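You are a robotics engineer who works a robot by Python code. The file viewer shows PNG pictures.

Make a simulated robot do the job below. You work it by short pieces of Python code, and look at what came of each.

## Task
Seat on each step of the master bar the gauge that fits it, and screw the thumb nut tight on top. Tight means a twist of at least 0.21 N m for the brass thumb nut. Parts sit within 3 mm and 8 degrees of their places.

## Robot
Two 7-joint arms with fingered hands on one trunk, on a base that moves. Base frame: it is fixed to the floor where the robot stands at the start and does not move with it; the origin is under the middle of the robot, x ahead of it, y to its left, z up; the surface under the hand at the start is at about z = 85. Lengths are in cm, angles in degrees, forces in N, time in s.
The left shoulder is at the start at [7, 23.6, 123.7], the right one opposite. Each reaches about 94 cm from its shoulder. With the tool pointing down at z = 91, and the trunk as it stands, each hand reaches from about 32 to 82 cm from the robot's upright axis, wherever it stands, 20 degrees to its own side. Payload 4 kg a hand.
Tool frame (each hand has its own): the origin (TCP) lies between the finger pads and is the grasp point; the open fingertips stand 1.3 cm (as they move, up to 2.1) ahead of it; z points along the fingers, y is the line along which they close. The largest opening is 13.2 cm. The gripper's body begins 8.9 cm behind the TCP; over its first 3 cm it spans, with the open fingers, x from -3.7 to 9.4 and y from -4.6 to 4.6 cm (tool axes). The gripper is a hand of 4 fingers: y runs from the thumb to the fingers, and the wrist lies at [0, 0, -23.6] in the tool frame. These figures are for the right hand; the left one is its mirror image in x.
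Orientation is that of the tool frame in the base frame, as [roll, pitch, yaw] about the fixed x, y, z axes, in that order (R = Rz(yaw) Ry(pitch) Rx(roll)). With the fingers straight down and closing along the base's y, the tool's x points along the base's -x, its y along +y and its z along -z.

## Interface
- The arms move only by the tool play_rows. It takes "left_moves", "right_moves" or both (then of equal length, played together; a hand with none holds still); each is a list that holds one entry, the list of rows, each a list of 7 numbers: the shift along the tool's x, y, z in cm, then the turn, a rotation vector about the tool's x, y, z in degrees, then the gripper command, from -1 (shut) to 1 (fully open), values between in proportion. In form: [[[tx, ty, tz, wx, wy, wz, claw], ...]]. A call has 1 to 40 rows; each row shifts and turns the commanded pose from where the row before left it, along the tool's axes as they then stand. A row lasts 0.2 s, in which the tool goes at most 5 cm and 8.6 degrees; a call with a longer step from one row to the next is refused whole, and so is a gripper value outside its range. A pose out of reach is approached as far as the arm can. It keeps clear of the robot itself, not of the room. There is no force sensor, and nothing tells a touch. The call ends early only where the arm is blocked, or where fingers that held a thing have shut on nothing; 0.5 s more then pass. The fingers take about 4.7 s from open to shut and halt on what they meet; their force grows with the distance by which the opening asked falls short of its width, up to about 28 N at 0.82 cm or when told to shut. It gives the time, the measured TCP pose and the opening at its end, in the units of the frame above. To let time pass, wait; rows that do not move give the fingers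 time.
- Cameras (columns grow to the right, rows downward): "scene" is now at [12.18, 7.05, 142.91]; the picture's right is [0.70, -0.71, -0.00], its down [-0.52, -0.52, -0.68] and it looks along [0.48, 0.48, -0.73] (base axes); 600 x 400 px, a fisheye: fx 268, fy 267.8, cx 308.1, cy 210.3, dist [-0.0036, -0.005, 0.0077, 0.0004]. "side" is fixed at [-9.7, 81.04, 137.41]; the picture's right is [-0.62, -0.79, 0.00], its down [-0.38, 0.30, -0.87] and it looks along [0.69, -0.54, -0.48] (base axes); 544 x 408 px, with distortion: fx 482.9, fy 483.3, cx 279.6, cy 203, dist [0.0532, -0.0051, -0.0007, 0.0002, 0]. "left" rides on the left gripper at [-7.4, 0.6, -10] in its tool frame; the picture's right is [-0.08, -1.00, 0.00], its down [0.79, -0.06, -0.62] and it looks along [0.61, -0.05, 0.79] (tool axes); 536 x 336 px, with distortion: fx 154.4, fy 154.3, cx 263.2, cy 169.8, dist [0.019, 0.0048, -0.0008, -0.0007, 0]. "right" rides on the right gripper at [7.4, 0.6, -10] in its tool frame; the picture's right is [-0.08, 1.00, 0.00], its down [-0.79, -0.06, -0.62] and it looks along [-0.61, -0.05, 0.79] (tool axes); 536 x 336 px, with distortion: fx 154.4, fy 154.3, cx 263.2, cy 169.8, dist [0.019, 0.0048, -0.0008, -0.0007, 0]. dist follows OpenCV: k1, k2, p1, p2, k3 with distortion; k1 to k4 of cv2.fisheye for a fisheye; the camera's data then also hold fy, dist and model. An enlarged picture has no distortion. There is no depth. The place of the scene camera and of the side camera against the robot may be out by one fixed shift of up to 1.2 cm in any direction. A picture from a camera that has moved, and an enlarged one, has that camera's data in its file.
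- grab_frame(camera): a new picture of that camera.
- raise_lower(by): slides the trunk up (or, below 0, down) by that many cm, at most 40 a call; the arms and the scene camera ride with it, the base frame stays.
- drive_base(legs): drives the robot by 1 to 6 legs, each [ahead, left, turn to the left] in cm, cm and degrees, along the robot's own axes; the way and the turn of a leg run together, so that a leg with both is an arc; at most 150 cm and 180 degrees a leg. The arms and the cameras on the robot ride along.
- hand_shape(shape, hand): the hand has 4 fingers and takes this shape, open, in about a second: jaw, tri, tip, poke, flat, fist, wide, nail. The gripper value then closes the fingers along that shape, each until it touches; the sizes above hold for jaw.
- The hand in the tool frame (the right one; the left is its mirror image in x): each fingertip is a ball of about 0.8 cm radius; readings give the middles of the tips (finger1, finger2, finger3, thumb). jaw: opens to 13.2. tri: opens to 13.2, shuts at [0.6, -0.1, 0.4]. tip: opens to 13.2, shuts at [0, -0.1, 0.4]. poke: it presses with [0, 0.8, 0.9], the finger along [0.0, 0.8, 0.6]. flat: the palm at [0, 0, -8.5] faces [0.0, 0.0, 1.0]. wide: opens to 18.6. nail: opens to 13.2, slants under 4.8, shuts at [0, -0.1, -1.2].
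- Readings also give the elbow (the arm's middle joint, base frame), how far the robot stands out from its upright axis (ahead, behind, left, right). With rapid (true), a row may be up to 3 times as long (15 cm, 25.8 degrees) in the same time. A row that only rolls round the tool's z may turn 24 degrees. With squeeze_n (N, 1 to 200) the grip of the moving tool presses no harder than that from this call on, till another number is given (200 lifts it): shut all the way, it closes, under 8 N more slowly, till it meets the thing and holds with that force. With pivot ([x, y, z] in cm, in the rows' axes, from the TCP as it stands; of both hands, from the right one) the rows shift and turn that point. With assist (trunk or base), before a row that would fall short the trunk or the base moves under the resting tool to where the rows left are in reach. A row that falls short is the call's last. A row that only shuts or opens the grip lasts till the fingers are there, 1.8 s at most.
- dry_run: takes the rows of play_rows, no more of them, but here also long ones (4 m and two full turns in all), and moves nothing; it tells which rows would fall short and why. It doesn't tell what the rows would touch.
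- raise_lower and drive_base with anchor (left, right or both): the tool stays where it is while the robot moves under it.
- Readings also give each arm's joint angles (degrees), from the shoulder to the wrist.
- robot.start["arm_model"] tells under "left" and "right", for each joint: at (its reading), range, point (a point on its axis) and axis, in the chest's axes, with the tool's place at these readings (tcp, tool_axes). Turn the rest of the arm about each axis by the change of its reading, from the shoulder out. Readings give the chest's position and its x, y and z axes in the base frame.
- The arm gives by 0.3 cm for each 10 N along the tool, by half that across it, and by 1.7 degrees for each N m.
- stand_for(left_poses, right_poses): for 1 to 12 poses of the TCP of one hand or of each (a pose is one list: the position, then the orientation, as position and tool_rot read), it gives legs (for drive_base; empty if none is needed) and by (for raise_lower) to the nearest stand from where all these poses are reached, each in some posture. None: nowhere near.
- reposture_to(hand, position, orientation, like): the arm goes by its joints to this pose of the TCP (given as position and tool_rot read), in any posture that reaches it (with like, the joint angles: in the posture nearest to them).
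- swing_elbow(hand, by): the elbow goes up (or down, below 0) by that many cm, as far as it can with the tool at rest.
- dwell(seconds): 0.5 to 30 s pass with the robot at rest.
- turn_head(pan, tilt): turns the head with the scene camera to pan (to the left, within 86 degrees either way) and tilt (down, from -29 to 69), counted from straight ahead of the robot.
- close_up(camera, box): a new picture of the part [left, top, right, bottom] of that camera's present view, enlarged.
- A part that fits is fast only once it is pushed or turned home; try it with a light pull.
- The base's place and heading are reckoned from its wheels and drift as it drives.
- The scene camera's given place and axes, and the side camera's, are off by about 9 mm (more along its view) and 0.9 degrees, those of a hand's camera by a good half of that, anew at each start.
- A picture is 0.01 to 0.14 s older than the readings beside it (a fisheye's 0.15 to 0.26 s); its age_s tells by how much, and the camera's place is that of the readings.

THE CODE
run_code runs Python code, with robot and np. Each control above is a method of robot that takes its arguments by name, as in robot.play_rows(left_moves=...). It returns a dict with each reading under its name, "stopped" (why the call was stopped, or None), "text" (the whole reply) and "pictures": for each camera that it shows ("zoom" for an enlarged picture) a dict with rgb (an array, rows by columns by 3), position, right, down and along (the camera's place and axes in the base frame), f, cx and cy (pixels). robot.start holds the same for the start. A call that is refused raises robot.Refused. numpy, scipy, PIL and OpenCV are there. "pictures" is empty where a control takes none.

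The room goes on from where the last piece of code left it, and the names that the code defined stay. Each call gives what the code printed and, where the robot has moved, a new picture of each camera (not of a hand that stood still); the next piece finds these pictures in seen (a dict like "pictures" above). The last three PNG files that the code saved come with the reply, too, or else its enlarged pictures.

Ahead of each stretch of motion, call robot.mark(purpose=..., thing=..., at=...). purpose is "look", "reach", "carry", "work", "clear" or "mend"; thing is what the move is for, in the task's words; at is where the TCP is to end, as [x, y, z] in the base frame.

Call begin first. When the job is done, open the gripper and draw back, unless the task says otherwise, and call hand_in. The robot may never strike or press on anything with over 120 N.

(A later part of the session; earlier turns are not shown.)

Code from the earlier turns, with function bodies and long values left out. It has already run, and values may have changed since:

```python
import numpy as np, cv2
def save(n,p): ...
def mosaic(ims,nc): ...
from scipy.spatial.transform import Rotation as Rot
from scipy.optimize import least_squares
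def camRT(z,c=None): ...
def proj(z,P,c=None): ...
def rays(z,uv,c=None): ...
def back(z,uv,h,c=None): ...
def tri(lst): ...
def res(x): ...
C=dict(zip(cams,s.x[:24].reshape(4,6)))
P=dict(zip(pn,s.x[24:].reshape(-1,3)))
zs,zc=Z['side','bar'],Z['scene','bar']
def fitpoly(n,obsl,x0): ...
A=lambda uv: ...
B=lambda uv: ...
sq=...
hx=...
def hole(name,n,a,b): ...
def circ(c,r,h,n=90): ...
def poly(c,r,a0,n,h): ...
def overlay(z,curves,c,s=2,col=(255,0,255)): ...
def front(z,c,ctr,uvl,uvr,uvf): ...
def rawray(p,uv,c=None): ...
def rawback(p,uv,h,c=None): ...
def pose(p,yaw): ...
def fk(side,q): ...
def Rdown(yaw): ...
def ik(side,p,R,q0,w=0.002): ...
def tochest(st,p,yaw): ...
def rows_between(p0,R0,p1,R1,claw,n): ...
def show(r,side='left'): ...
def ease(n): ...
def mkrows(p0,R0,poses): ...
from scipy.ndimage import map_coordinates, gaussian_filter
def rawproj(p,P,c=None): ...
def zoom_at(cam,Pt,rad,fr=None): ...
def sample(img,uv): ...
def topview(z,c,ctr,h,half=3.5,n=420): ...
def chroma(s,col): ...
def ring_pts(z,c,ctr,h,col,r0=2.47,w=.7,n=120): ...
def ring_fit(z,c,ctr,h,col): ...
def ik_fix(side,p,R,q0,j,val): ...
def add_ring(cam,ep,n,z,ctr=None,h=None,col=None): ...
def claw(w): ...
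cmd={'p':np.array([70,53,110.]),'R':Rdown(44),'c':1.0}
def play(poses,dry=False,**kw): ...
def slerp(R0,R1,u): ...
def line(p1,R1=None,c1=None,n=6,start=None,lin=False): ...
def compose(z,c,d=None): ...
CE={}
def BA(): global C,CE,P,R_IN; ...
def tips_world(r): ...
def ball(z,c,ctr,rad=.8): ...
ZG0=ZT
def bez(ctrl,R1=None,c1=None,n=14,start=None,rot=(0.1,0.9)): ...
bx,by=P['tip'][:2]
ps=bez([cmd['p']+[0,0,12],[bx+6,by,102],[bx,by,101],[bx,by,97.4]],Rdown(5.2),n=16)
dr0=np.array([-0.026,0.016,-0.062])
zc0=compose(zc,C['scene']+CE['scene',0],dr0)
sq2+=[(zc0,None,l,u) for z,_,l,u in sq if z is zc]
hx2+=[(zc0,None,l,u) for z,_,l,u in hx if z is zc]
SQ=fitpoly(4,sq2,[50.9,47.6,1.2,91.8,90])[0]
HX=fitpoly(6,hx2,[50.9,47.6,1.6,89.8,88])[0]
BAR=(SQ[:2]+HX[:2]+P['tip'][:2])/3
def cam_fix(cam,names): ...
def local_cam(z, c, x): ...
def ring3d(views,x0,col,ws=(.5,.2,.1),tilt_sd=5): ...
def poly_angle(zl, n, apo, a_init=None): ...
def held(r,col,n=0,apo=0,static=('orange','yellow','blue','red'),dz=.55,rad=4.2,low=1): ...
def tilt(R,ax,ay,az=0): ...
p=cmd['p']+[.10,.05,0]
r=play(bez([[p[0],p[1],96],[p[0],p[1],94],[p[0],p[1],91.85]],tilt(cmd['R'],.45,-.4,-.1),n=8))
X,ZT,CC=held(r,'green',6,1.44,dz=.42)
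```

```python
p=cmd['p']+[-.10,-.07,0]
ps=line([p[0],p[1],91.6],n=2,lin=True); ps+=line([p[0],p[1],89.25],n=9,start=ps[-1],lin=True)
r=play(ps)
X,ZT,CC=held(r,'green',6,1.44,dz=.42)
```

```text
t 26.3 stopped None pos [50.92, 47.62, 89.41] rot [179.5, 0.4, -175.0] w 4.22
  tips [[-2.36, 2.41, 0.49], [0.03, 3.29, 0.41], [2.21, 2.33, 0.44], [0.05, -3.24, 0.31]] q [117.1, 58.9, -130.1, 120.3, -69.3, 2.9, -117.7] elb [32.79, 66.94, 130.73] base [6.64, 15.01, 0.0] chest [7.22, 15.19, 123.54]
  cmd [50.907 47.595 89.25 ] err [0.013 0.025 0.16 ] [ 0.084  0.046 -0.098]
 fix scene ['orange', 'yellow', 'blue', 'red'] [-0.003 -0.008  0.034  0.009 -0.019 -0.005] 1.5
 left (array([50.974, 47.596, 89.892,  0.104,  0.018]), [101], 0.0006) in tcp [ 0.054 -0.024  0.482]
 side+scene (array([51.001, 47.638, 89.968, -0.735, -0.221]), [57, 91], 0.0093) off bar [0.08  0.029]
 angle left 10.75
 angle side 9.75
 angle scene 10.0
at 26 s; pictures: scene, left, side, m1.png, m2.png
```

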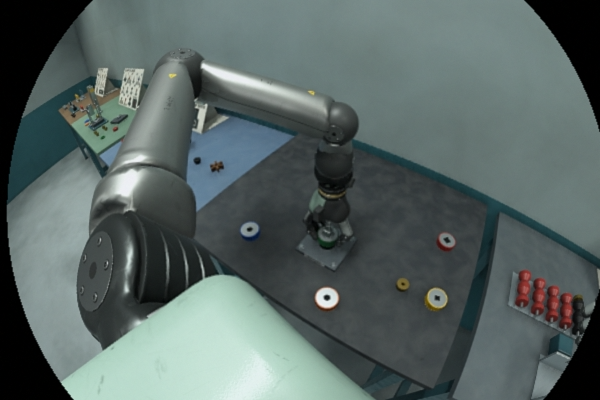

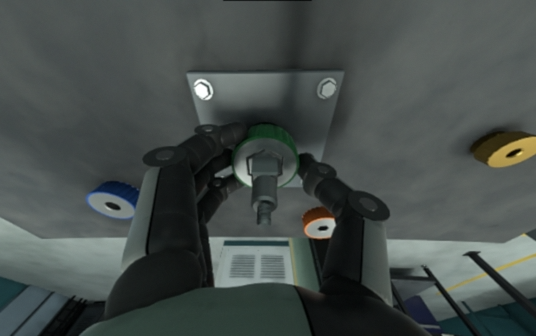

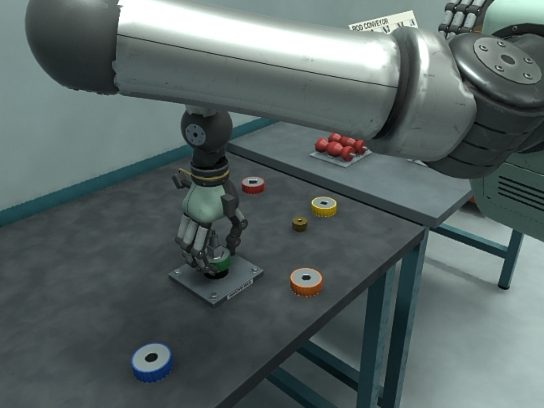

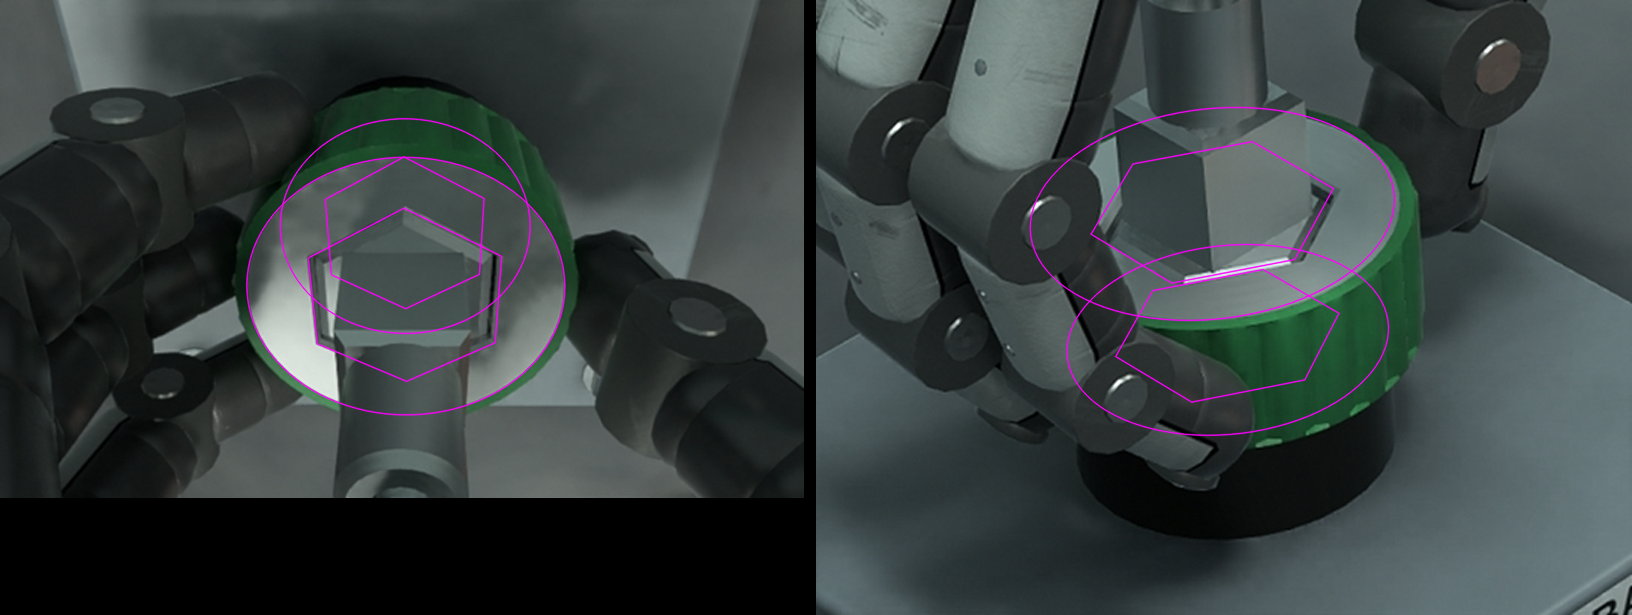

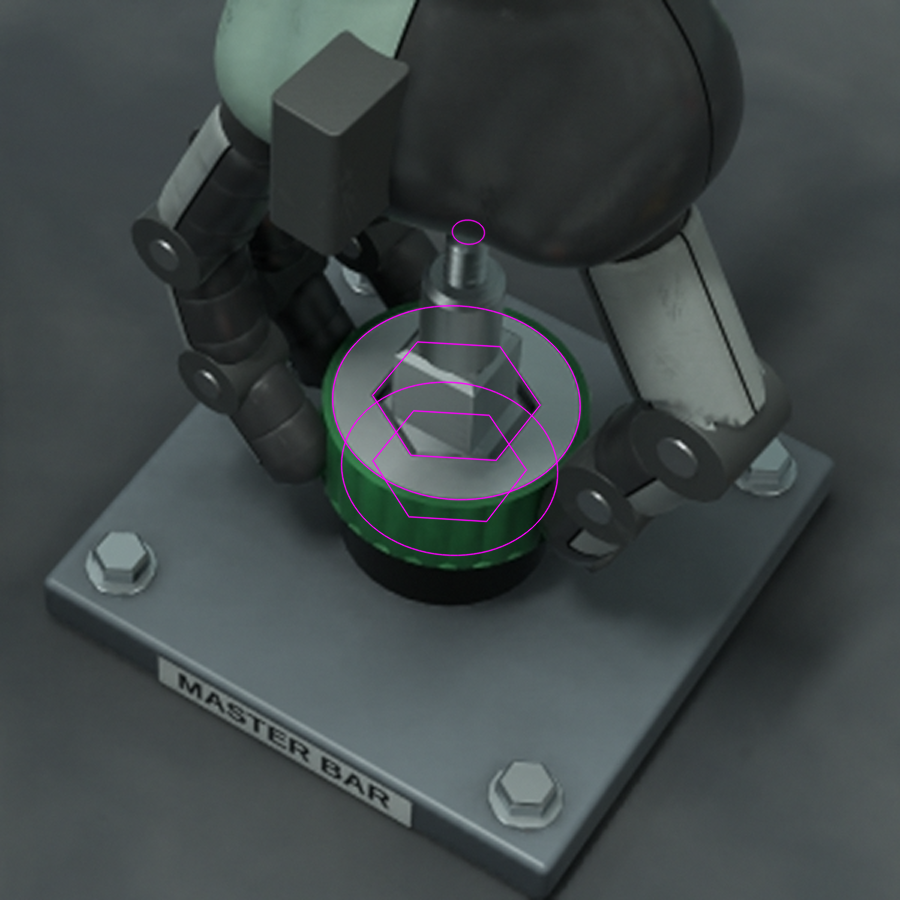

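```python
robot.mark(purpose='work',thing='green hex gauge',at=[50.9,47.6,89.05])
r=play(line(cmd['p']-[0,0,.22],n=2,lin=True))
X,ZT,CC=held(r,'green',dz=.5)
robot.mark(purpose='clear',thing='green hex gauge',at=[50.9,47.6,99])
p=cmd['p']+[0,0,.35]
ps=[(p,cmd['R'],-1),(p,cmd['R'],claw(7.6))]
r=play(ps)
zr=zoom_at('scene',P['red'],4); print('red angle',poly_angle(local_cam(zr,CC['scene'],np.r_[P['red'],0,0]),4,.99))
ps=bez([p+[0,0,9],p+[0,0,17],[60,38,102],[74.65,22.98,99],[74.65,22.98,91.5]],Rdown(-34.7),n=18,rot=(.3,.95))
print(np.round([q[0] for q in ps],1)); play(ps+line([74.65,22.98,86.5],start=ps[-1],n=4),dry=True)
```

```text
t 26.9 stopped None pos [50.92, 47.61, 89.37] rot [179.4, 0.7, -175.0] w 4.22
  tips [[-2.36, 2.41, 0.49], [0.03, 3.29, 0.41], [2.21, 2.33, 0.44], [0.05, -3.24, 0.31]] q [116.9, 58.9, -130.1, 120.2, -69.2, 2.7, -117.8] elb [33.09, 66.95, 131.12] base [6.64, 15.01, 0.0] chest [7.2, 15.02, 123.63]
  cmd [50.907 47.595 89.03 ] err [0.013 0.015 0.34 ] [ 0.21  -0.244 -0.097]
 fix scene ['orange', 'yellow', 'blue', 'red'] [-0.009 -0.019  0.032  0.004 -0.005 -0.006] 1.6
 left (array([50.804, 47.602, 89.912,  0.068, -0.021]), [103], 0.0003) in tcp [-0.116 -0.008  0.542]
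 side+scene (array([50.937, 47.587, 89.955,  0.   , -0.185]), [56, 92], 0.0004) off bar [ 0.016 -0.022]
t 28.8 stopped None pos [50.82, 47.69, 89.49] rot [179.5, 0.3, -174.9] w 7.68
  tips [[-2.25, 4.66, 0.48], [-0.04, 4.81, 0.5], [2.29, 4.61, 0.46], [0.04, -4.85, 0.29]] q [116.9, 59.1, -130.1, 120.3, -69.3, 2.8, -117.8] elb [32.9, 67.24, 130.56] base [6.64, 15.01, 0.0] chest [7.25, 15.0, 123.61]
  cmd [50.907 47.595 89.38 ] err [-0.087  0.095  0.11 ] [0.075 0.146 0.002]
red angle 15.5
[[ 50.9  47.6  89.8]
 [ 50.9  47.6  90.9]
 [ 50.9  47.6  92.6]
 [ 51.1  47.4  94.7]
 [ 51.4  47.   96.9]
 [ 52.2  46.2  98.9]
 [ 53.5  44.8 100.5]
 [ 55.5  42.7 101.4]
 [ 58.2  40.  101.6]
 [ 61.4  36.7 101.2]
 [ 64.7  33.2 100.2]
 [ 68.   29.9  98.8]
 [ 70.7  27.1  97.3]
 [ 72.7  25.   95.6]
 [ 73.9  23.7  94.1]
 [ 74.5  23.1  92.7]
 [ 74.6  23.   91.8]
 [ 74.6  23.   91.5]]
every row is in reach
left fingertips at the last pose, as now bent (base frame): [[79.2, 25.5, 86.1], [77.4, 27.0, 86.1], [75.4, 28.1, 86.1], [71.9, 19.1, 86.3]]
at 29 s; pictures: scene, left, side, m1.png, m2.png
```

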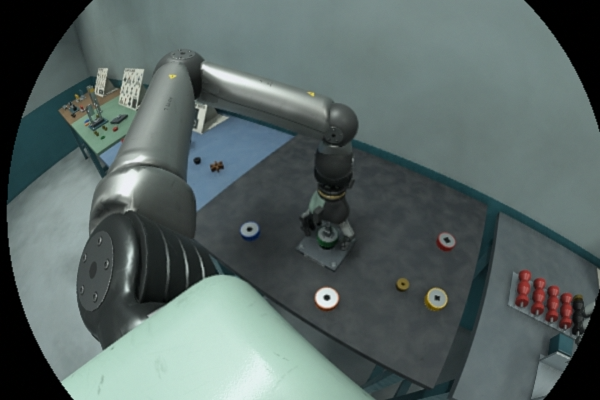

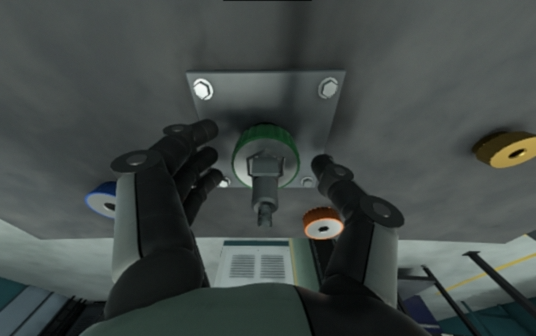

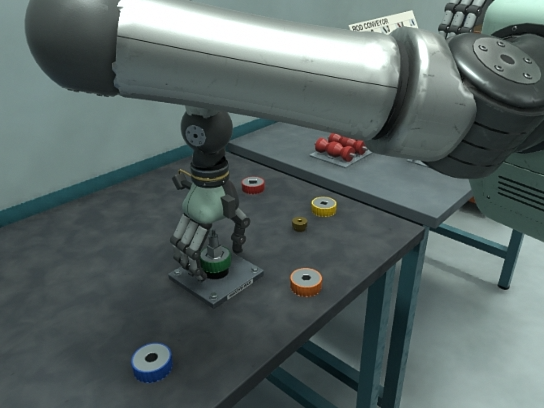

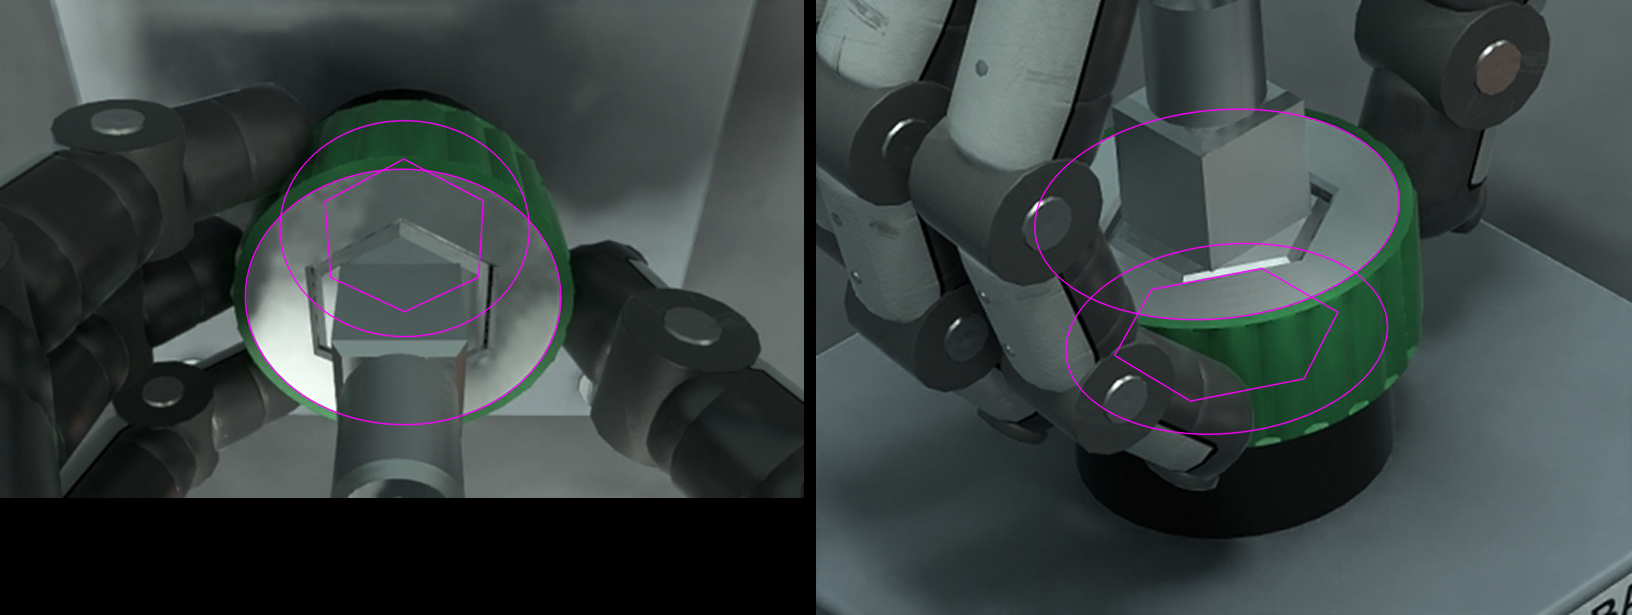

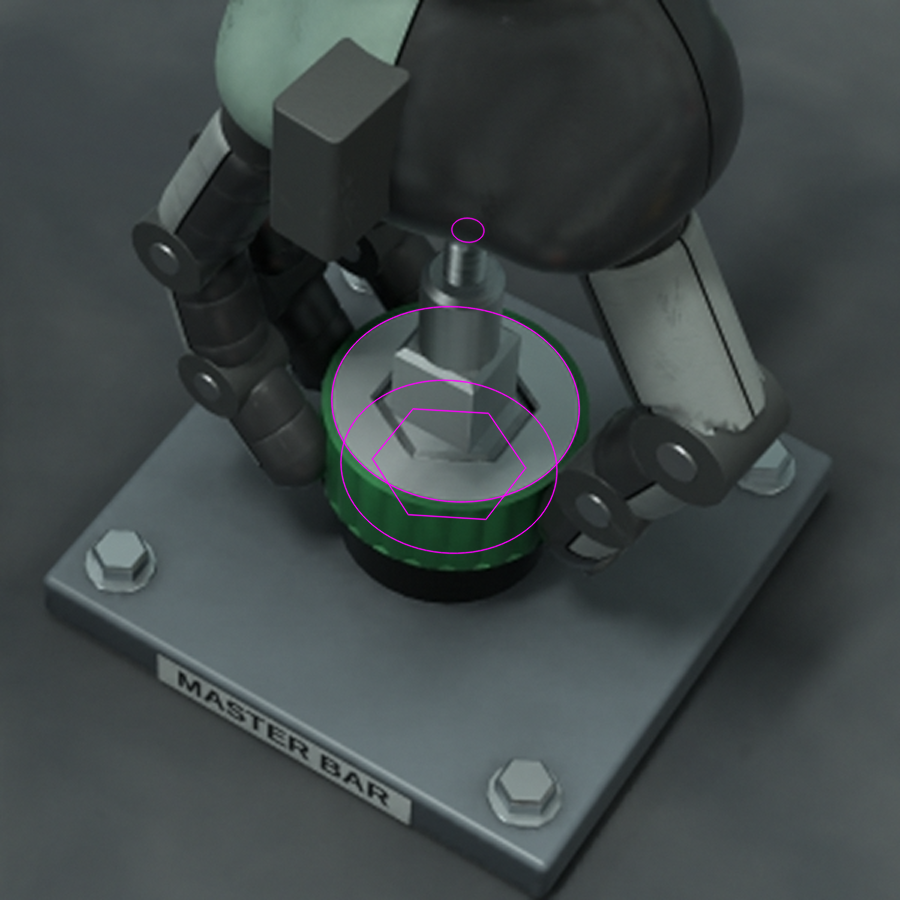

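```python
robot.mark(purpose='reach',thing='red square gauge',at=[74.65,22.98,86.6])
r=play(ps)
z=zoom_at('left',P['red'],4.5); x=ring3d([(z,C['left'])],np.r_[P['red'],0,0],'red'); print(x,x[0][:3]-P['red'],'rel tcp',x[0][:3]-r['left_position'],poly_angle(local_cam(z,C['left'],x[0]),4,.99)); save('m1.png',z)
```

```text
t 33.4 stopped None pos [74.71, 23.05, 91.56] rot [-180.0, 0.0, 145.3] w 7.64
  tips [[-2.25, 4.66, 0.48], [-0.01, 4.61, 0.49], [2.29, 4.61, 0.46], [0.04, -4.85, 0.29]] q [104.8, -0.8, -133.8, 53.0, -61.0, 37.4, -156.9] elb [47.99, 35.83, 130.64] base [6.64, 15.01, 0.0] chest [7.37, 14.85, 123.71]
  cmd [74.65 22.98 91.5 ] err [0.06 0.07 0.06] [-0.  0.  0.]
(array([74.577, 23.068, 87.064, -0.025, -0.179]), [120], 0.0002) [-0.07   0.09   0.112] rel tcp [-0.133  0.018 -4.496] 15.0
at 33 s; pictures: scene, left, side, m1.png
```

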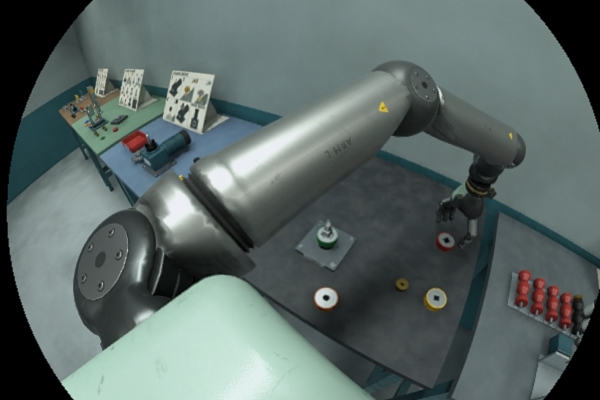

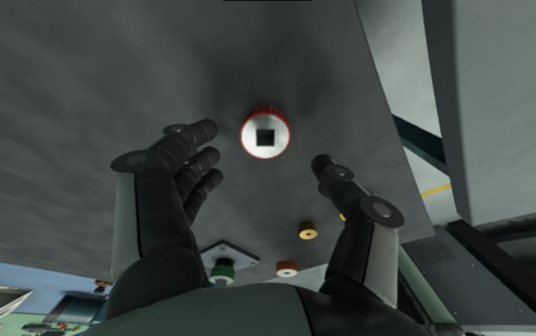

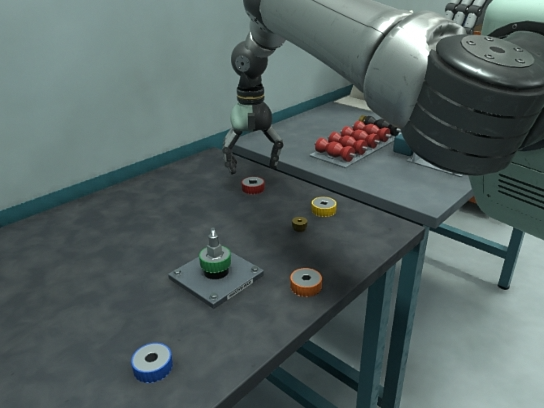

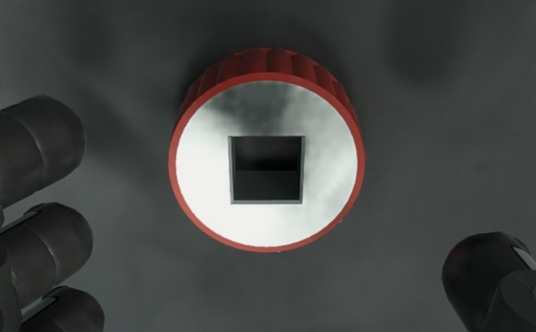

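```python
ps=line([74.6,23.0,86.6],n=6); ps+=[(ps[-1][0],ps[-1][1],-1)]
r=play(ps,squeeze_n=22)
assert 3.8<r['left_grip_width']<5
robot.mark(purpose='carry',thing='red square gauge',at=[BAR[0],BAR[1],91.45])
ps=bez([cmd['p']+[0,0,12],[BAR[0]+6,BAR[1]-6,102],[*BAR,101],[*BAR,97.2]],tilt(Rdown(5.4),.4,-.2),n=18)
r=play(ps)
X,ZT,CC=held(r,'red',4,.99,static=('orange','yellow','blue'),dz=.42)
```

```text
t 37.3 stopped None pos [74.49, 22.98, 86.44] rot [-180.0, -0.1, 145.3] w 4.33
  tips [[-2.36, 2.33, 0.52], [-0.04, 3.28, 0.51], [2.31, 2.23, 0.48], [0.01, -3.28, 0.27]] q [99.7, -1.6, -135.1, 50.7, -57.7, 34.9, -156.0] elb [48.66, 35.19, 127.3] base [6.64, 15.01, 0.0] chest [7.38, 14.84, 123.71]
  cmd [74.6 23.  86.6] err [-0.11 -0.02 -0.16] [0.057 0.082 0.   ]
t 41.7 stopped None pos [50.94, 47.68, 97.18] rot [179.6, 0.1, -174.5] w 4.26
  tips [[-2.36, 2.33, 0.52], [-0.04, 3.28, 0.51], [2.31, 2.23, 0.48], [0.01, -3.28, 0.27]] q [127.0, 59.8, -127.1, 122.0, -77.4, 12.4, -116.8] elb [30.92, 67.31, 134.08] base [6.64, 15.01, 0.0] chest [7.23, 15.11, 123.78]
  cmd [50.921 47.609 97.2  ] err [ 0.019  0.071 -0.02 ] [0.008 0.138 0.101]
 fix scene ['orange', 'yellow', 'blue'] [-0.016 -0.004 -0.008  0.01  -0.014 -0.009] 1.0
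 left (array([50.831, 47.467, 97.509, -0.245,  0.11 ]), [120], 0.0002) in tcp [-0.109 -0.213  0.329]
 side+scene (array([50.818, 47.665, 97.618, -0.419,  0.347]), [81, 116], 0.0093) off bar [-0.103  0.056]
 angle left 56.0
 angle side 55.75
 angle scene 56.0
at 42 s; pictures: scene, left, side, m1.png, m2.png
```

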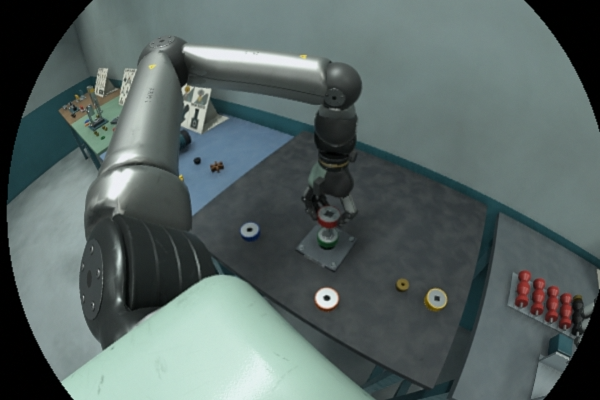

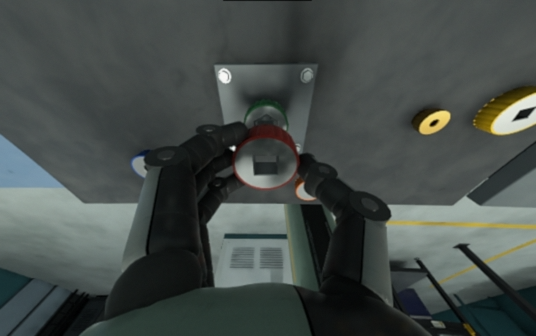

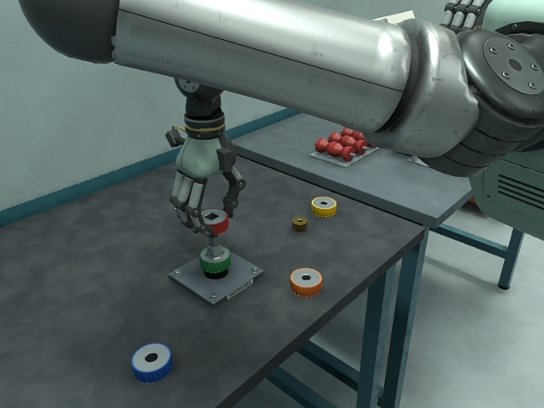

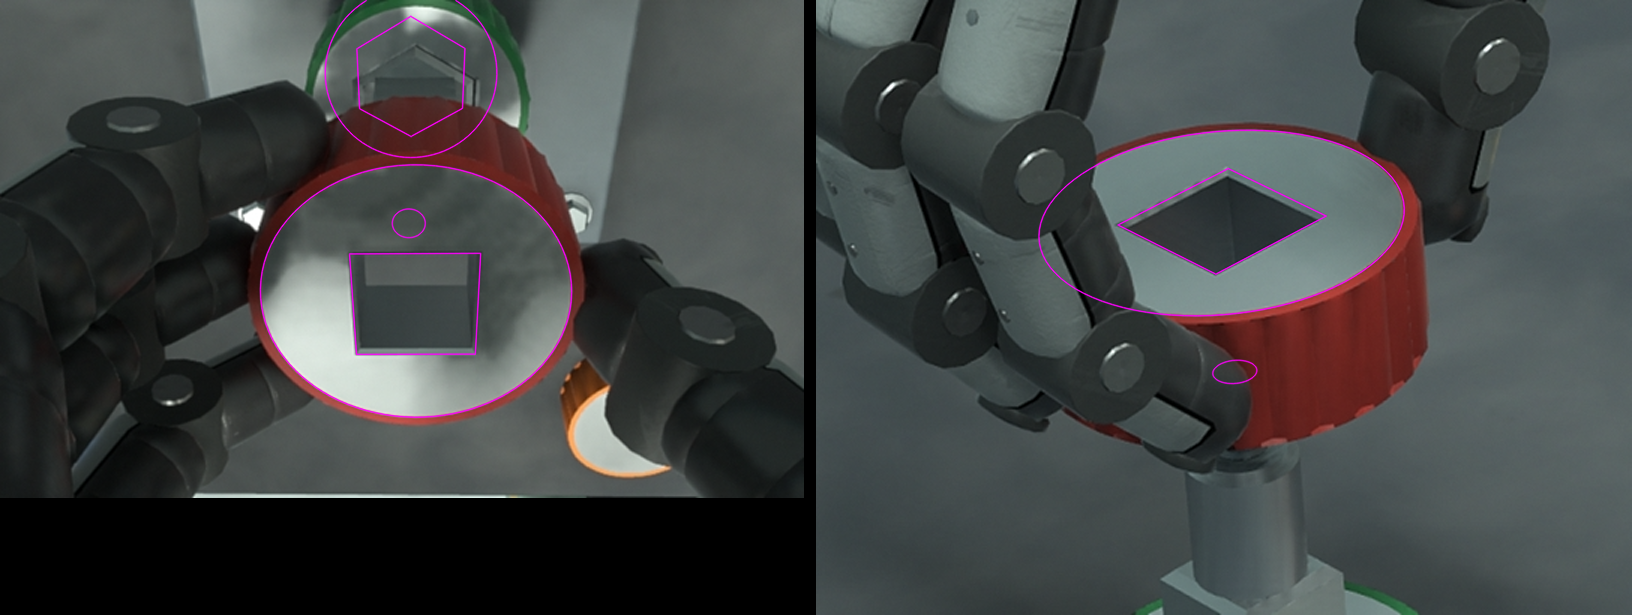

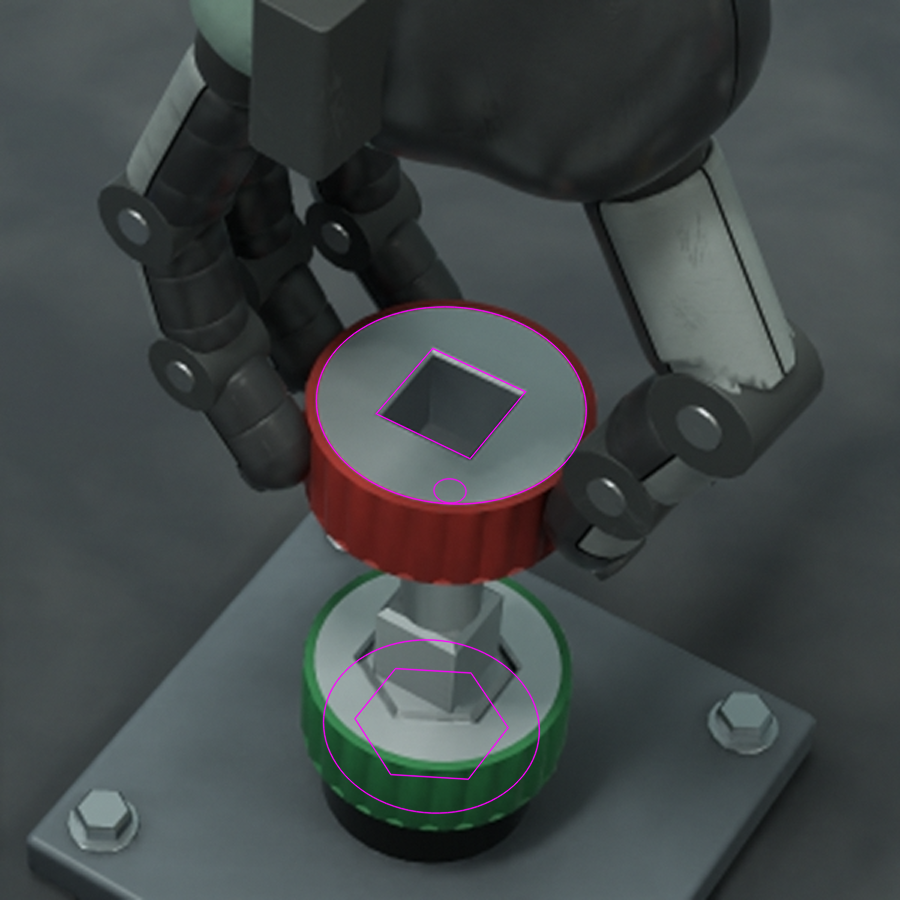

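```python
p=cmd['p']+[.06,-.04,0]
ps=line([p[0],p[1],96.0],tilt(cmd['R'],.25,-.15,-.3),n=3,lin=True); ps+=line([p[0],p[1],93.8],n=6,start=ps[-1],lin=True)
r=play(ps)
X,ZT,CC=held(r,'red',4,.99,static=('orange','yellow','blue'),dz=.42)
```

```text
t 43.9 stopped None pos [51.03, 47.62, 93.78] rot [179.3, 0.3, -174.6] w 4.26
  tips [[-2.36, 2.33, 0.52], [-0.04, 3.28, 0.51], [2.31, 2.23, 0.48], [0.01, -3.28, 0.27]] q [123.6, 58.9, -129.7, 121.6, -73.2, 8.2, -116.5] elb [31.76, 66.94, 133.17] base [6.64, 15.01, 0.0] chest [7.23, 15.02, 123.7]
  cmd [50.981 47.569 93.8  ] err [ 0.049  0.051 -0.02 ] [0.075 0.116 0.303]
 fix scene ['orange', 'yellow', 'blue'] [-0.035 -0.017  0.008  0.015 -0.008 -0.021] 1.5
 left (array([51.001, 47.537, 94.096,  0.124, -0.06 ]), [120], 0.0001) in tcp [-0.029 -0.083  0.316]
 side+scene (array([51.155, 47.599, 94.161,  0.091, -0.367]), [68, 114], 0.0051) off bar [ 0.234 -0.01 ]
 angle left 55.5
 angle side 55.5
 angle scene 56.25
at 44 s; pictures: scene, left, side, m1.png, m2.png
```

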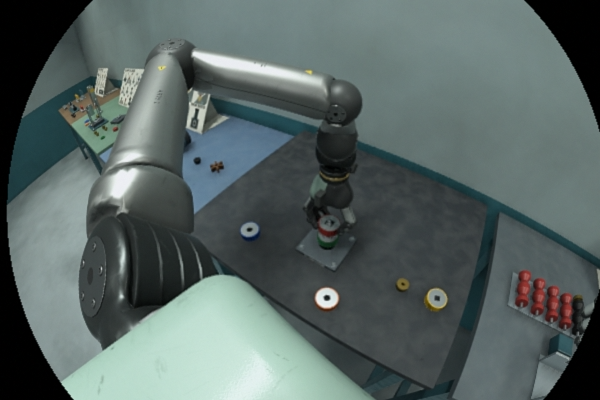

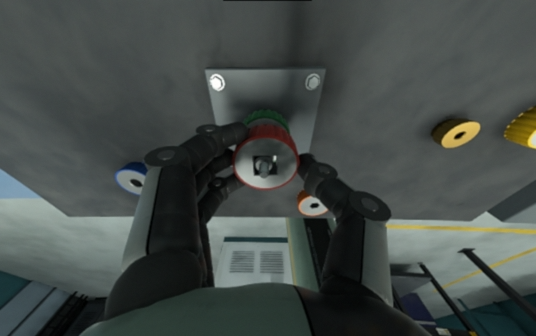

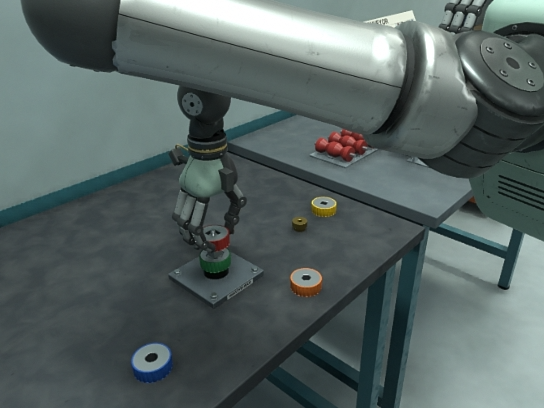

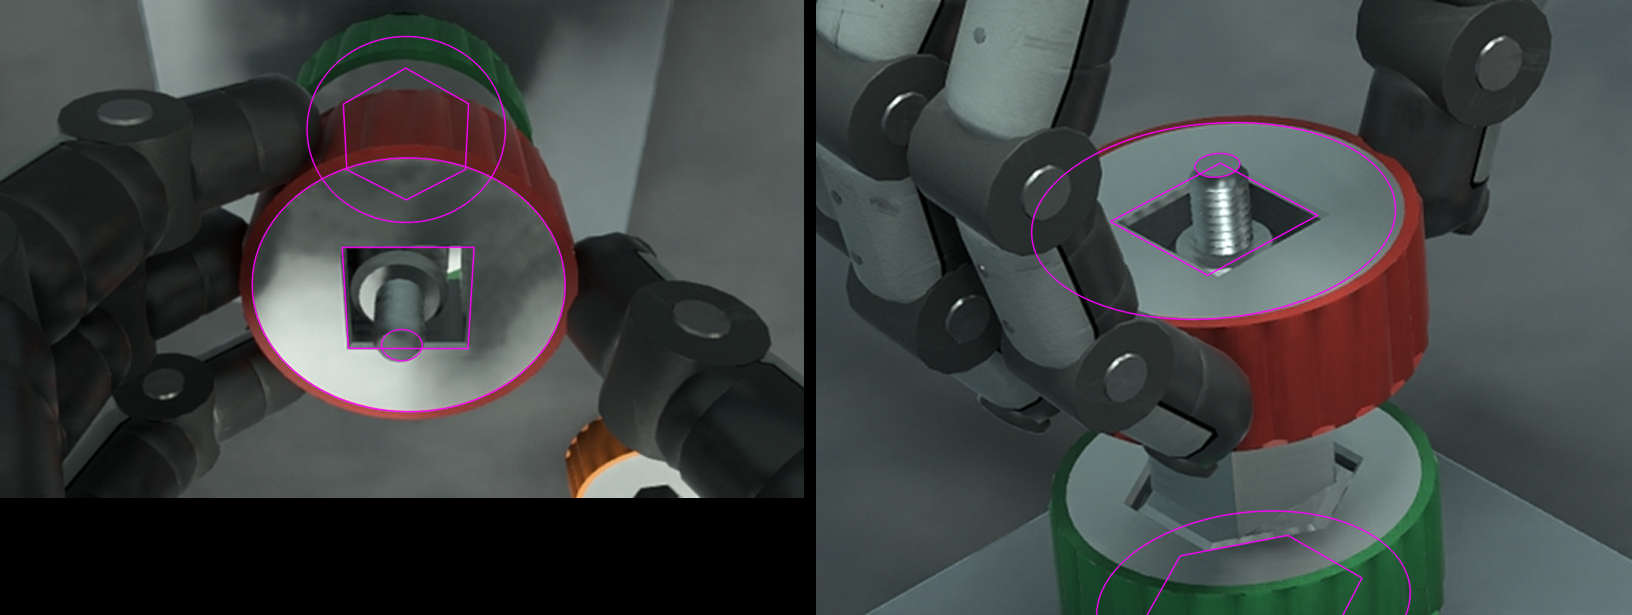

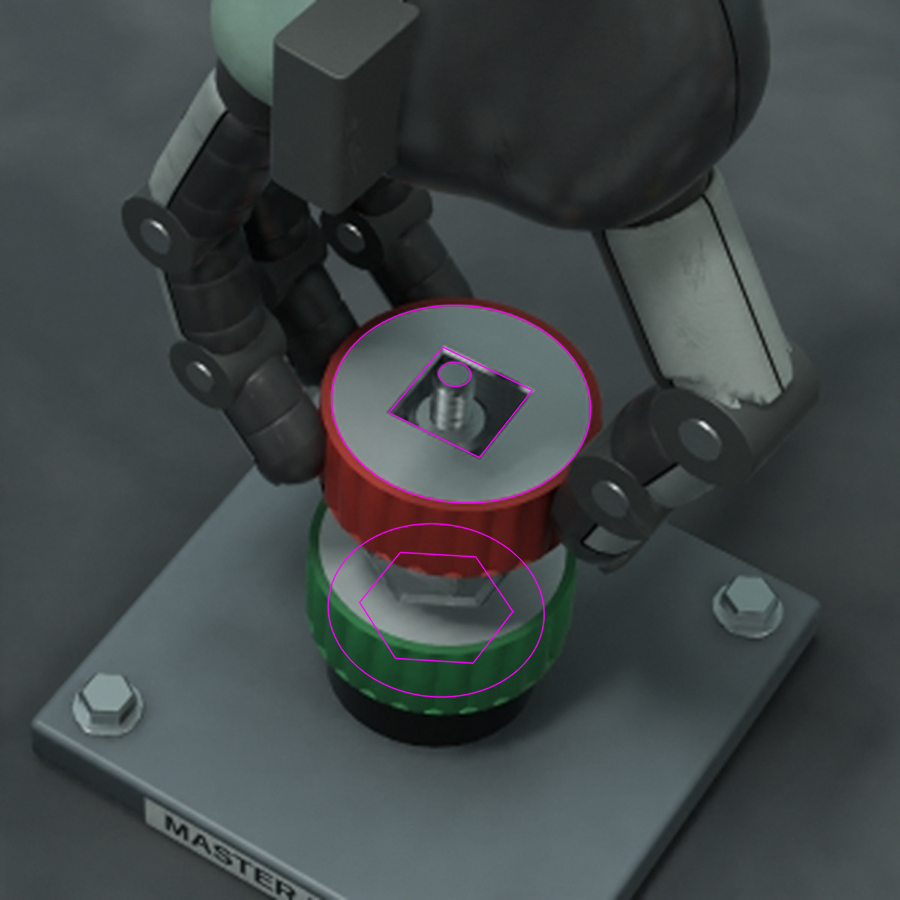

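```python
def ring2(views,x0,col):
    L=[]
    for z,c in views:
        best=None
        for dx in[(0,0),(.15,0),(-.15,0),(0,.15),(0,-.15)]:
            x=np.array(x0[:2])+dx
            for w in(.4,.2,.1):
                uv=ring_pts(z,c,x,x0[2],col,R_IN,w); q=back(z,uv,x0[2],c)[:,:2]
                s=least_squares(lambda x:np.linalg.norm(q-x,axis=1)-R_IN,x,loss='cauchy',f_scale=.02); x=s.x
            sc=(abs(s.fun)<.025).sum()
            if best is None or sc>best[0]: best=(sc,x)
        L.append((z,proj(z,np.r_[best[1],x0[2]],c)[0],c))
    return ring3d(views,np.r_[tri(L),x0[3:]],col,ws=(.1,.07))
def held(r,col,n=0,apo=0,static=('orange','yellow','blue','red'),dz=.42,rad=4.2,low=1):
    p=np.array(r['left_position']); ZT={cam:zoom_at(cam,p-[0,0,low],rad) for cam in('left','side','scene')}
    cc_=cam_fix('scene',static); CC={'left':C['left'],'side':C['side'],'scene':cc_}
    x0=np.r_[p+[0,0,dz],0,0]
    xl=ring3d([(ZT['left'],C['left'])],x0,col); print(' left',xl,'in tcp',xl[0][:3]-p)
    xs=ring2([(ZT['side'],C['side']),(ZT['scene'],cc_)],xl[0],col); print(' side+scene',xs,'off bar',xs[0][:2]-BAR)
    X={'left':xl[0],'side':xs[0],'scene':xs[0]}; ims=[]
    for cam in ZT:
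        zl=local_cam(ZT[cam],CC[cam],X[cam]); cu=[circ([0,0],R_IN,0)]
        if n:
            a=poly_angle(zl,n,apo); print(' angle',cam,a); cu.append(poly([0,0],apo/np.cos(np.pi/n),a,n,0))
        Q=Rot.from_rotvec(np.radians([X[cam][3],X[cam][4],0])).as_matrix(); cu=[c@Q.T+X[cam][:3] for c in cu]
        cu+=[circ(BAR,.3,P['tip'][2])]
        ims.append(overlay(ZT[cam],cu,CC[cam],s=1.2))
    save('m1.png',mosaic(ims,3))
    return X,ZT,CC
X,ZT,CC=held(r,'red',4,.99,static=('orange','yellow','blue'))
```

```text
fix scene ['orange', 'yellow', 'blue'] [-0.037 -0.019  0.01   0.013 -0.006 -0.02 ] 1.5
 left (array([51.002, 47.537, 94.096,  0.145, -0.087]), [120], 0.0002) in tcp [-0.028 -0.083  0.316]
 side+scene (array([51.153, 47.597, 94.162,  0.046, -0.303]), [58, 116], 0.0051) off bar [ 0.232 -0.012]
 angle left 55.5
 angle side 55.5
 angle scene 56.0
at 44 s; pictures: none, as the robot has not moved
```

```python
ims=[]
for cam in('side','scene'):
    z=ZT[cam]; zl=local_cam(z,CC[cam],X[cam]); uv=ring_pts(zl,None,[0,0],0,'red',R_IN,.3)
    im=cv2.resize(z['rgb'],None,fx=2,fy=2,interpolation=cv2.INTER_CUBIC)
    for u in uv: cv2.circle(im,tuple(int(v) for v in np.round((u+.5)*2-.5)),2,(0,255,255),-1)
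    ims.append(im); print(np.round(np.linalg.norm(back(zl,uv,0)[:,:2],axis=1)-R_IN,2))
    print(ring_fit(z,CC[cam],X[cam],94.2,'red')[0])
save('m1.png',mosaic(ims,2))
```

```text
[-0.09 -0.1  -0.1  -0.1  -0.06 -0.03 -0.02 -0.   -0.    0.    0.01  0.01  0.02  0.02  0.03  0.04  0.04  0.05  0.05  0.06  0.06  0.07  0.07  0.08  0.08  0.08
  0.09  0.1   0.1   0.1   0.11  0.1   0.11  0.11  0.11  0.11  0.12  0.12  0.12  0.12  0.12  0.12  0.11  0.11  0.11  0.11  0.11  0.1   0.1   0.1   0.09  0.09
  0.09  0.08  0.07  0.07  0.06  0.05  0.05  0.04  0.04  0.03  0.02  0.02  0.01  0.   -0.01 -0.01 -0.02 -0.03 -0.03 -0.04 -0.05 -0.05 -0.07 -0.07 -0.08 -0.08
 -0.09 -0.09]
[51.023 47.534  2.455]
[-0.    0.    0.    0.   -0.   -0.   -0.   -0.    0.01 -0.01  0.    0.    0.    0.    0.    0.    0.    0.01  0.01  0.    0.    0.    0.    0.01  0.01  0.
  0.    0.01  0.01  0.01  0.01  0.01  0.    0.01  0.    0.    0.    0.    0.   -0.    0.    0.   -0.   -0.   -0.   -0.    0.   -0.   -0.   -0.   -0.   -0.
  0.   -0.    0.   -0.   -0.01 -0.   -0.   -0.    0.   -0.   -0.   -0.   -0.01 -0.   -0.   -0.   -0.01 -0.   -0.01 -0.   -0.    0.    0.    0.    0.   -0.
  0.    0.    0.    0.    0.    0.    0.    0.    0.    0.01  0.01  0.    0.   -0.02 -0.01 -0.    0.    0.    0.01  0.    0.    0.01  0.01 -0.    0.    0.
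  0.    0.    0.    0.    0.    0.01  0.   -0.    0.    0.    0.    0.01]
[51.132 47.579  2.457]
at 44 s; pictures: none, as the robot has not moved
```

```python
p=cmd['p']+[-.085,.065,0]
ps=line([p[0],p[1],93.65],n=2,lin=True); ps+=line([p[0],p[1],91.5],n=8,start=ps[-1],lin=True); ps+=line([p[0],p[1],91.12],n=3,start=ps[-1],lin=True)
r=play(ps)
X,ZT,CC=held(r,'red',4,.99,static=('orange','yellow','blue'),dz=.5)
```

```text
t 46.6 stopped None pos [50.94, 47.89, 91.63] rot [179.3, 0.5, -174.7] w 4.24
  tips [[-2.36, 2.33, 0.52], [-0.04, 3.28, 0.51], [2.31, 2.23, 0.48], [0.01, -3.28, 0.27]] q [120.3, 58.9, -130.3, 120.9, -71.0, 5.3, -117.1] elb [32.36, 67.1, 131.89] base [6.64, 15.01, 0.0] chest [7.14, 15.04, 123.74]
  cmd [50.896 47.634 91.12 ] err [0.044 0.256 0.51 ] [ 0.093 -0.083  0.203]
 fix scene ['orange', 'yellow', 'blue'] [-0.014 -0.01   0.022  0.017 -0.004 -0.013] 1.2
 left (array([50.905, 47.659, 92.004,  0.149, -0.011]), [112], 0.0001) in tcp [-0.035 -0.231  0.374]
 side+scene (array([50.939, 47.632, 91.951,  0.05 ,  0.031]), [72, 108], 0.0046) off bar [0.017 0.023]
 angle left 56.0
 angle side 55.75
 angle scene 55.75
at 47 s; pictures: scene, left, side
```

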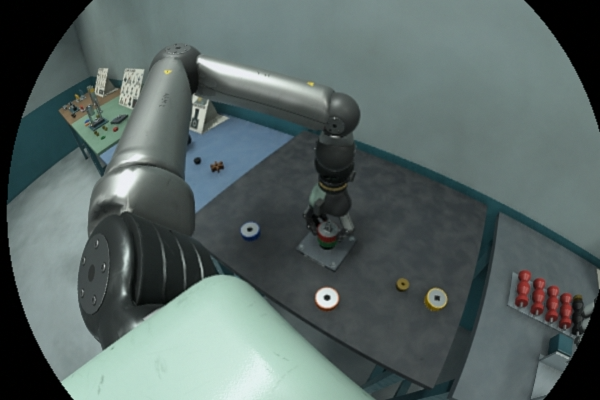

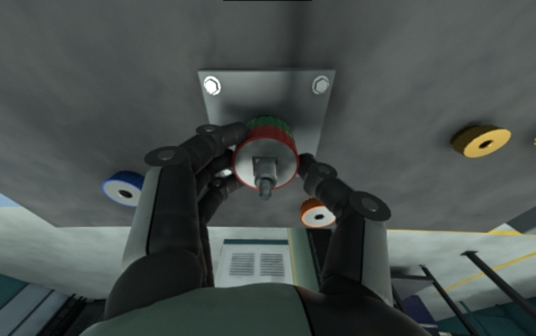

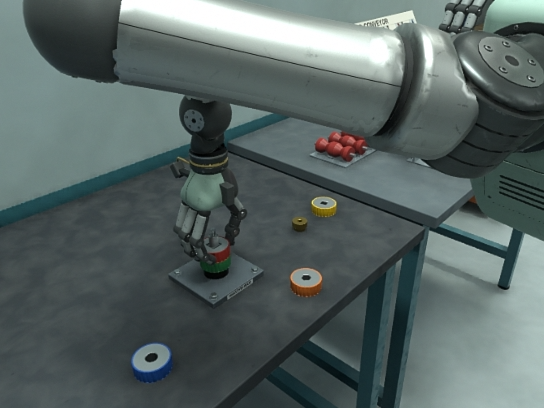

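```python
robot.mark(purpose='clear',thing='red square gauge',at=[50.9,47.6,98])
p=cmd['p']+[0,0,.38]
r=play([(p,cmd['R'],-1),(p,cmd['R'],claw(7.6))])
b=P['blue'][:2]
ps=bez([p+[0,0,8],p+[0,0,12],[44,57,100],[*b,97],[*b,91]],Rdown(15),n=15,rot=(.3,.95))
print(np.round([q[0] for q in ps],1))
pp=ps+line([*b,86.6],start=ps[-1],n=2); pp+=bez([[*b,98],[BAR[0]-3,BAR[1]+4,101],[*BAR,100],[*BAR,97.2]],Rdown(5),n=12,start=pp[-1]); pp+=line([*BAR,93.3],start=pp[-1],n=1); pp+=line([*BAR,99],start=pp[-1],n=1); pp+=line([54.1,25.7,92],start=pp[-1],n=5); pp+=line([54.1,25.7,86.7],start=pp[-1],n=2)
play(pp,dry=True)
```

```text
t 48.4 stopped None pos [50.95, 47.92, 91.59] rot [179.4, 0.4, -174.7] w 7.62
  tips [[-2.26, 4.42, 0.49], [0.01, 4.72, 0.53], [2.24, 4.56, 0.58], [-0.02, -4.77, 0.23]] q [120.4, 59.1, -130.3, 121.0, -71.1, 5.3, -117.1] elb [32.11, 66.77, 131.83] base [6.65, 15.01, 0.0] chest [7.29, 14.88, 123.56]
  cmd [50.896 47.634 91.5  ] err [0.054 0.286 0.09 ] [-0.015  0.008  0.202]
[[ 50.9  47.6  92. ]
 [ 50.9  47.6  93.3]
 [ 50.8  47.7  95.2]
 [ 50.6  48.   97.1]
 [ 50.   48.8  98.8]
 [ 49.   50.3  99.9]
 [ 47.4  52.5 100.1]
 [ 45.5  55.3  99.7]
 [ 43.5  58.3  98.6]
 [ 41.7  61.   97.1]
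 [ 40.3  63.1  95.5]
 [ 39.5  64.4  93.8]
 [ 39.1  65.   92.4]
 [ 39.   65.2  91.4]
 [ 39.   65.2  91. ]]
left hand would fall short: row 8, 9, 10, 11, 12, 13, 14, 15, 16, 17, 18, 19, 20, 21, 22 (row 8: joint 3, 5 at its end (1 is at the shoulder); short by 0.3 cm and 0.0 degrees; another posture of the arm reaches the last pose; with assist the robot looks for a place from which the rows are in reach)
left fingertips at the last pose, as now bent (base frame): [[56.0, 30.5, 86.2], [53.7, 30.5, 86.2], [51.5, 30.2, 86.2], [54.6, 21.0, 86.4]]
at 48 s; pictures: scene, left, side
```

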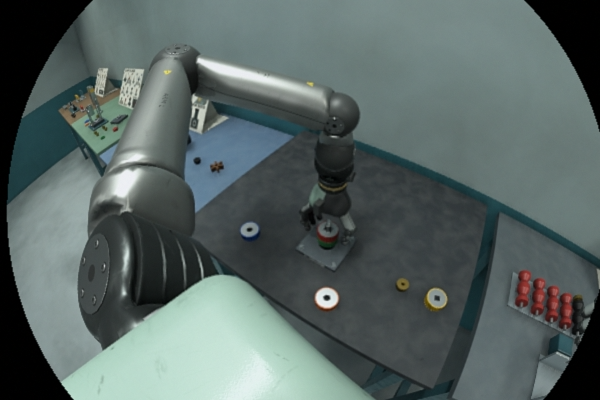

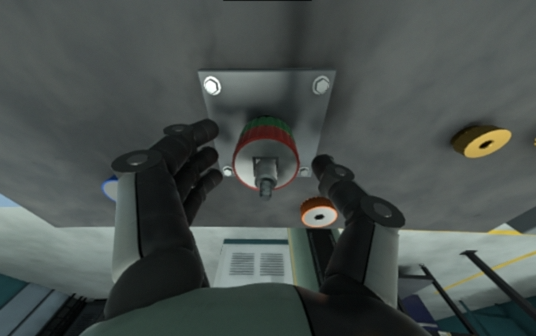

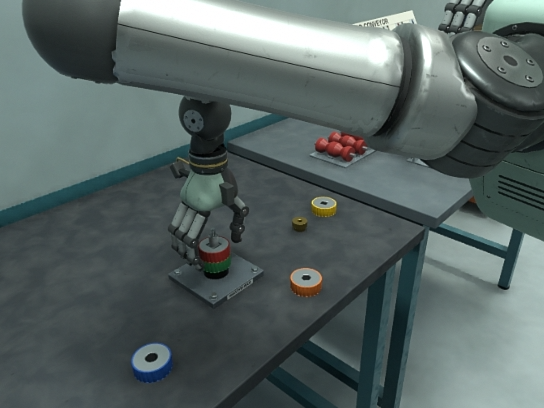

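```python
def dr(poses): 
    t=robot.dry_run(left_moves=[mkrows(cmd['p'],cmd['R'],poses)])['text']; print('   ',t.split('\n')[0][:260])
p=cmd['p']
for name,ctrl in {'low':[p+[0,0,8],p+[0,0,10],[50,58,92],[45,65,90],[*b,90]],'wide':[p+[0,0,8],p+[0,0,10],[56,62,92],[48,67,89],[*b,89.5]]}.items():
    pp=bez(ctrl,Rdown(15),n=20,rot=(.3,.95)); pp+=line([*b,86.6],start=pp[-1],n=3); print(name); dr(pp)
for dz in(6,10,14,18):
    D=np.array([0,0,dz]); pp=line(p+[0,0,7]-D,n=2); pp+=bez([np.array([44,57,98])-D,np.array([*b,96])-D,np.array([*b,91])-D],Rdown(15),n=12,start=pp[-1]); pp+=line(np.array([*b,86.6])-D,start=pp[-1],n=3)
    pp+=bez([np.array(c)-D for c in([*b,96],[BAR[0]-3,BAR[1]+4,100],[*BAR,99],[*BAR,97.2])],Rdown(5),n=12,start=pp[-1]); pp+=line(np.array([54.1,25.7,86.7])-D,start=pp[-1],n=6)
    print(dz); dr(pp)
```

```text
low
    left hand would fall short: row 15, 16, 17, 18, 19 (row 15: joint 3, 5 at its end (1 is at the shoulder); short by 2.2 cm and 1.0 degrees; another posture of the arm reaches the last pose; with assist the robot looks for a place from which the rows are in reac
wide
    left hand would fall short: row 16, 17, 18, 19 (row 16: joint 3, 5 at its end (1 is at the shoulder); short by 1.6 cm and 1.0 degrees; another posture of the arm reaches the last pose; with assist the robot looks for a place from which the rows are in reach)
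6
    left hand would fall short: row 8, 9, 10, 11, 12, 13, 14, 15, 22 (row 8: joint 3, 5 at its end (1 is at the shoulder); short by 1.2 cm and 1.0 degrees; another posture of the arm reaches the last pose; with assist the robot looks for a place from which the row
10
    every row is in reach
14
    every row is in reach
18
    every row is in reach
at 48 s; pictures: scene, side
```

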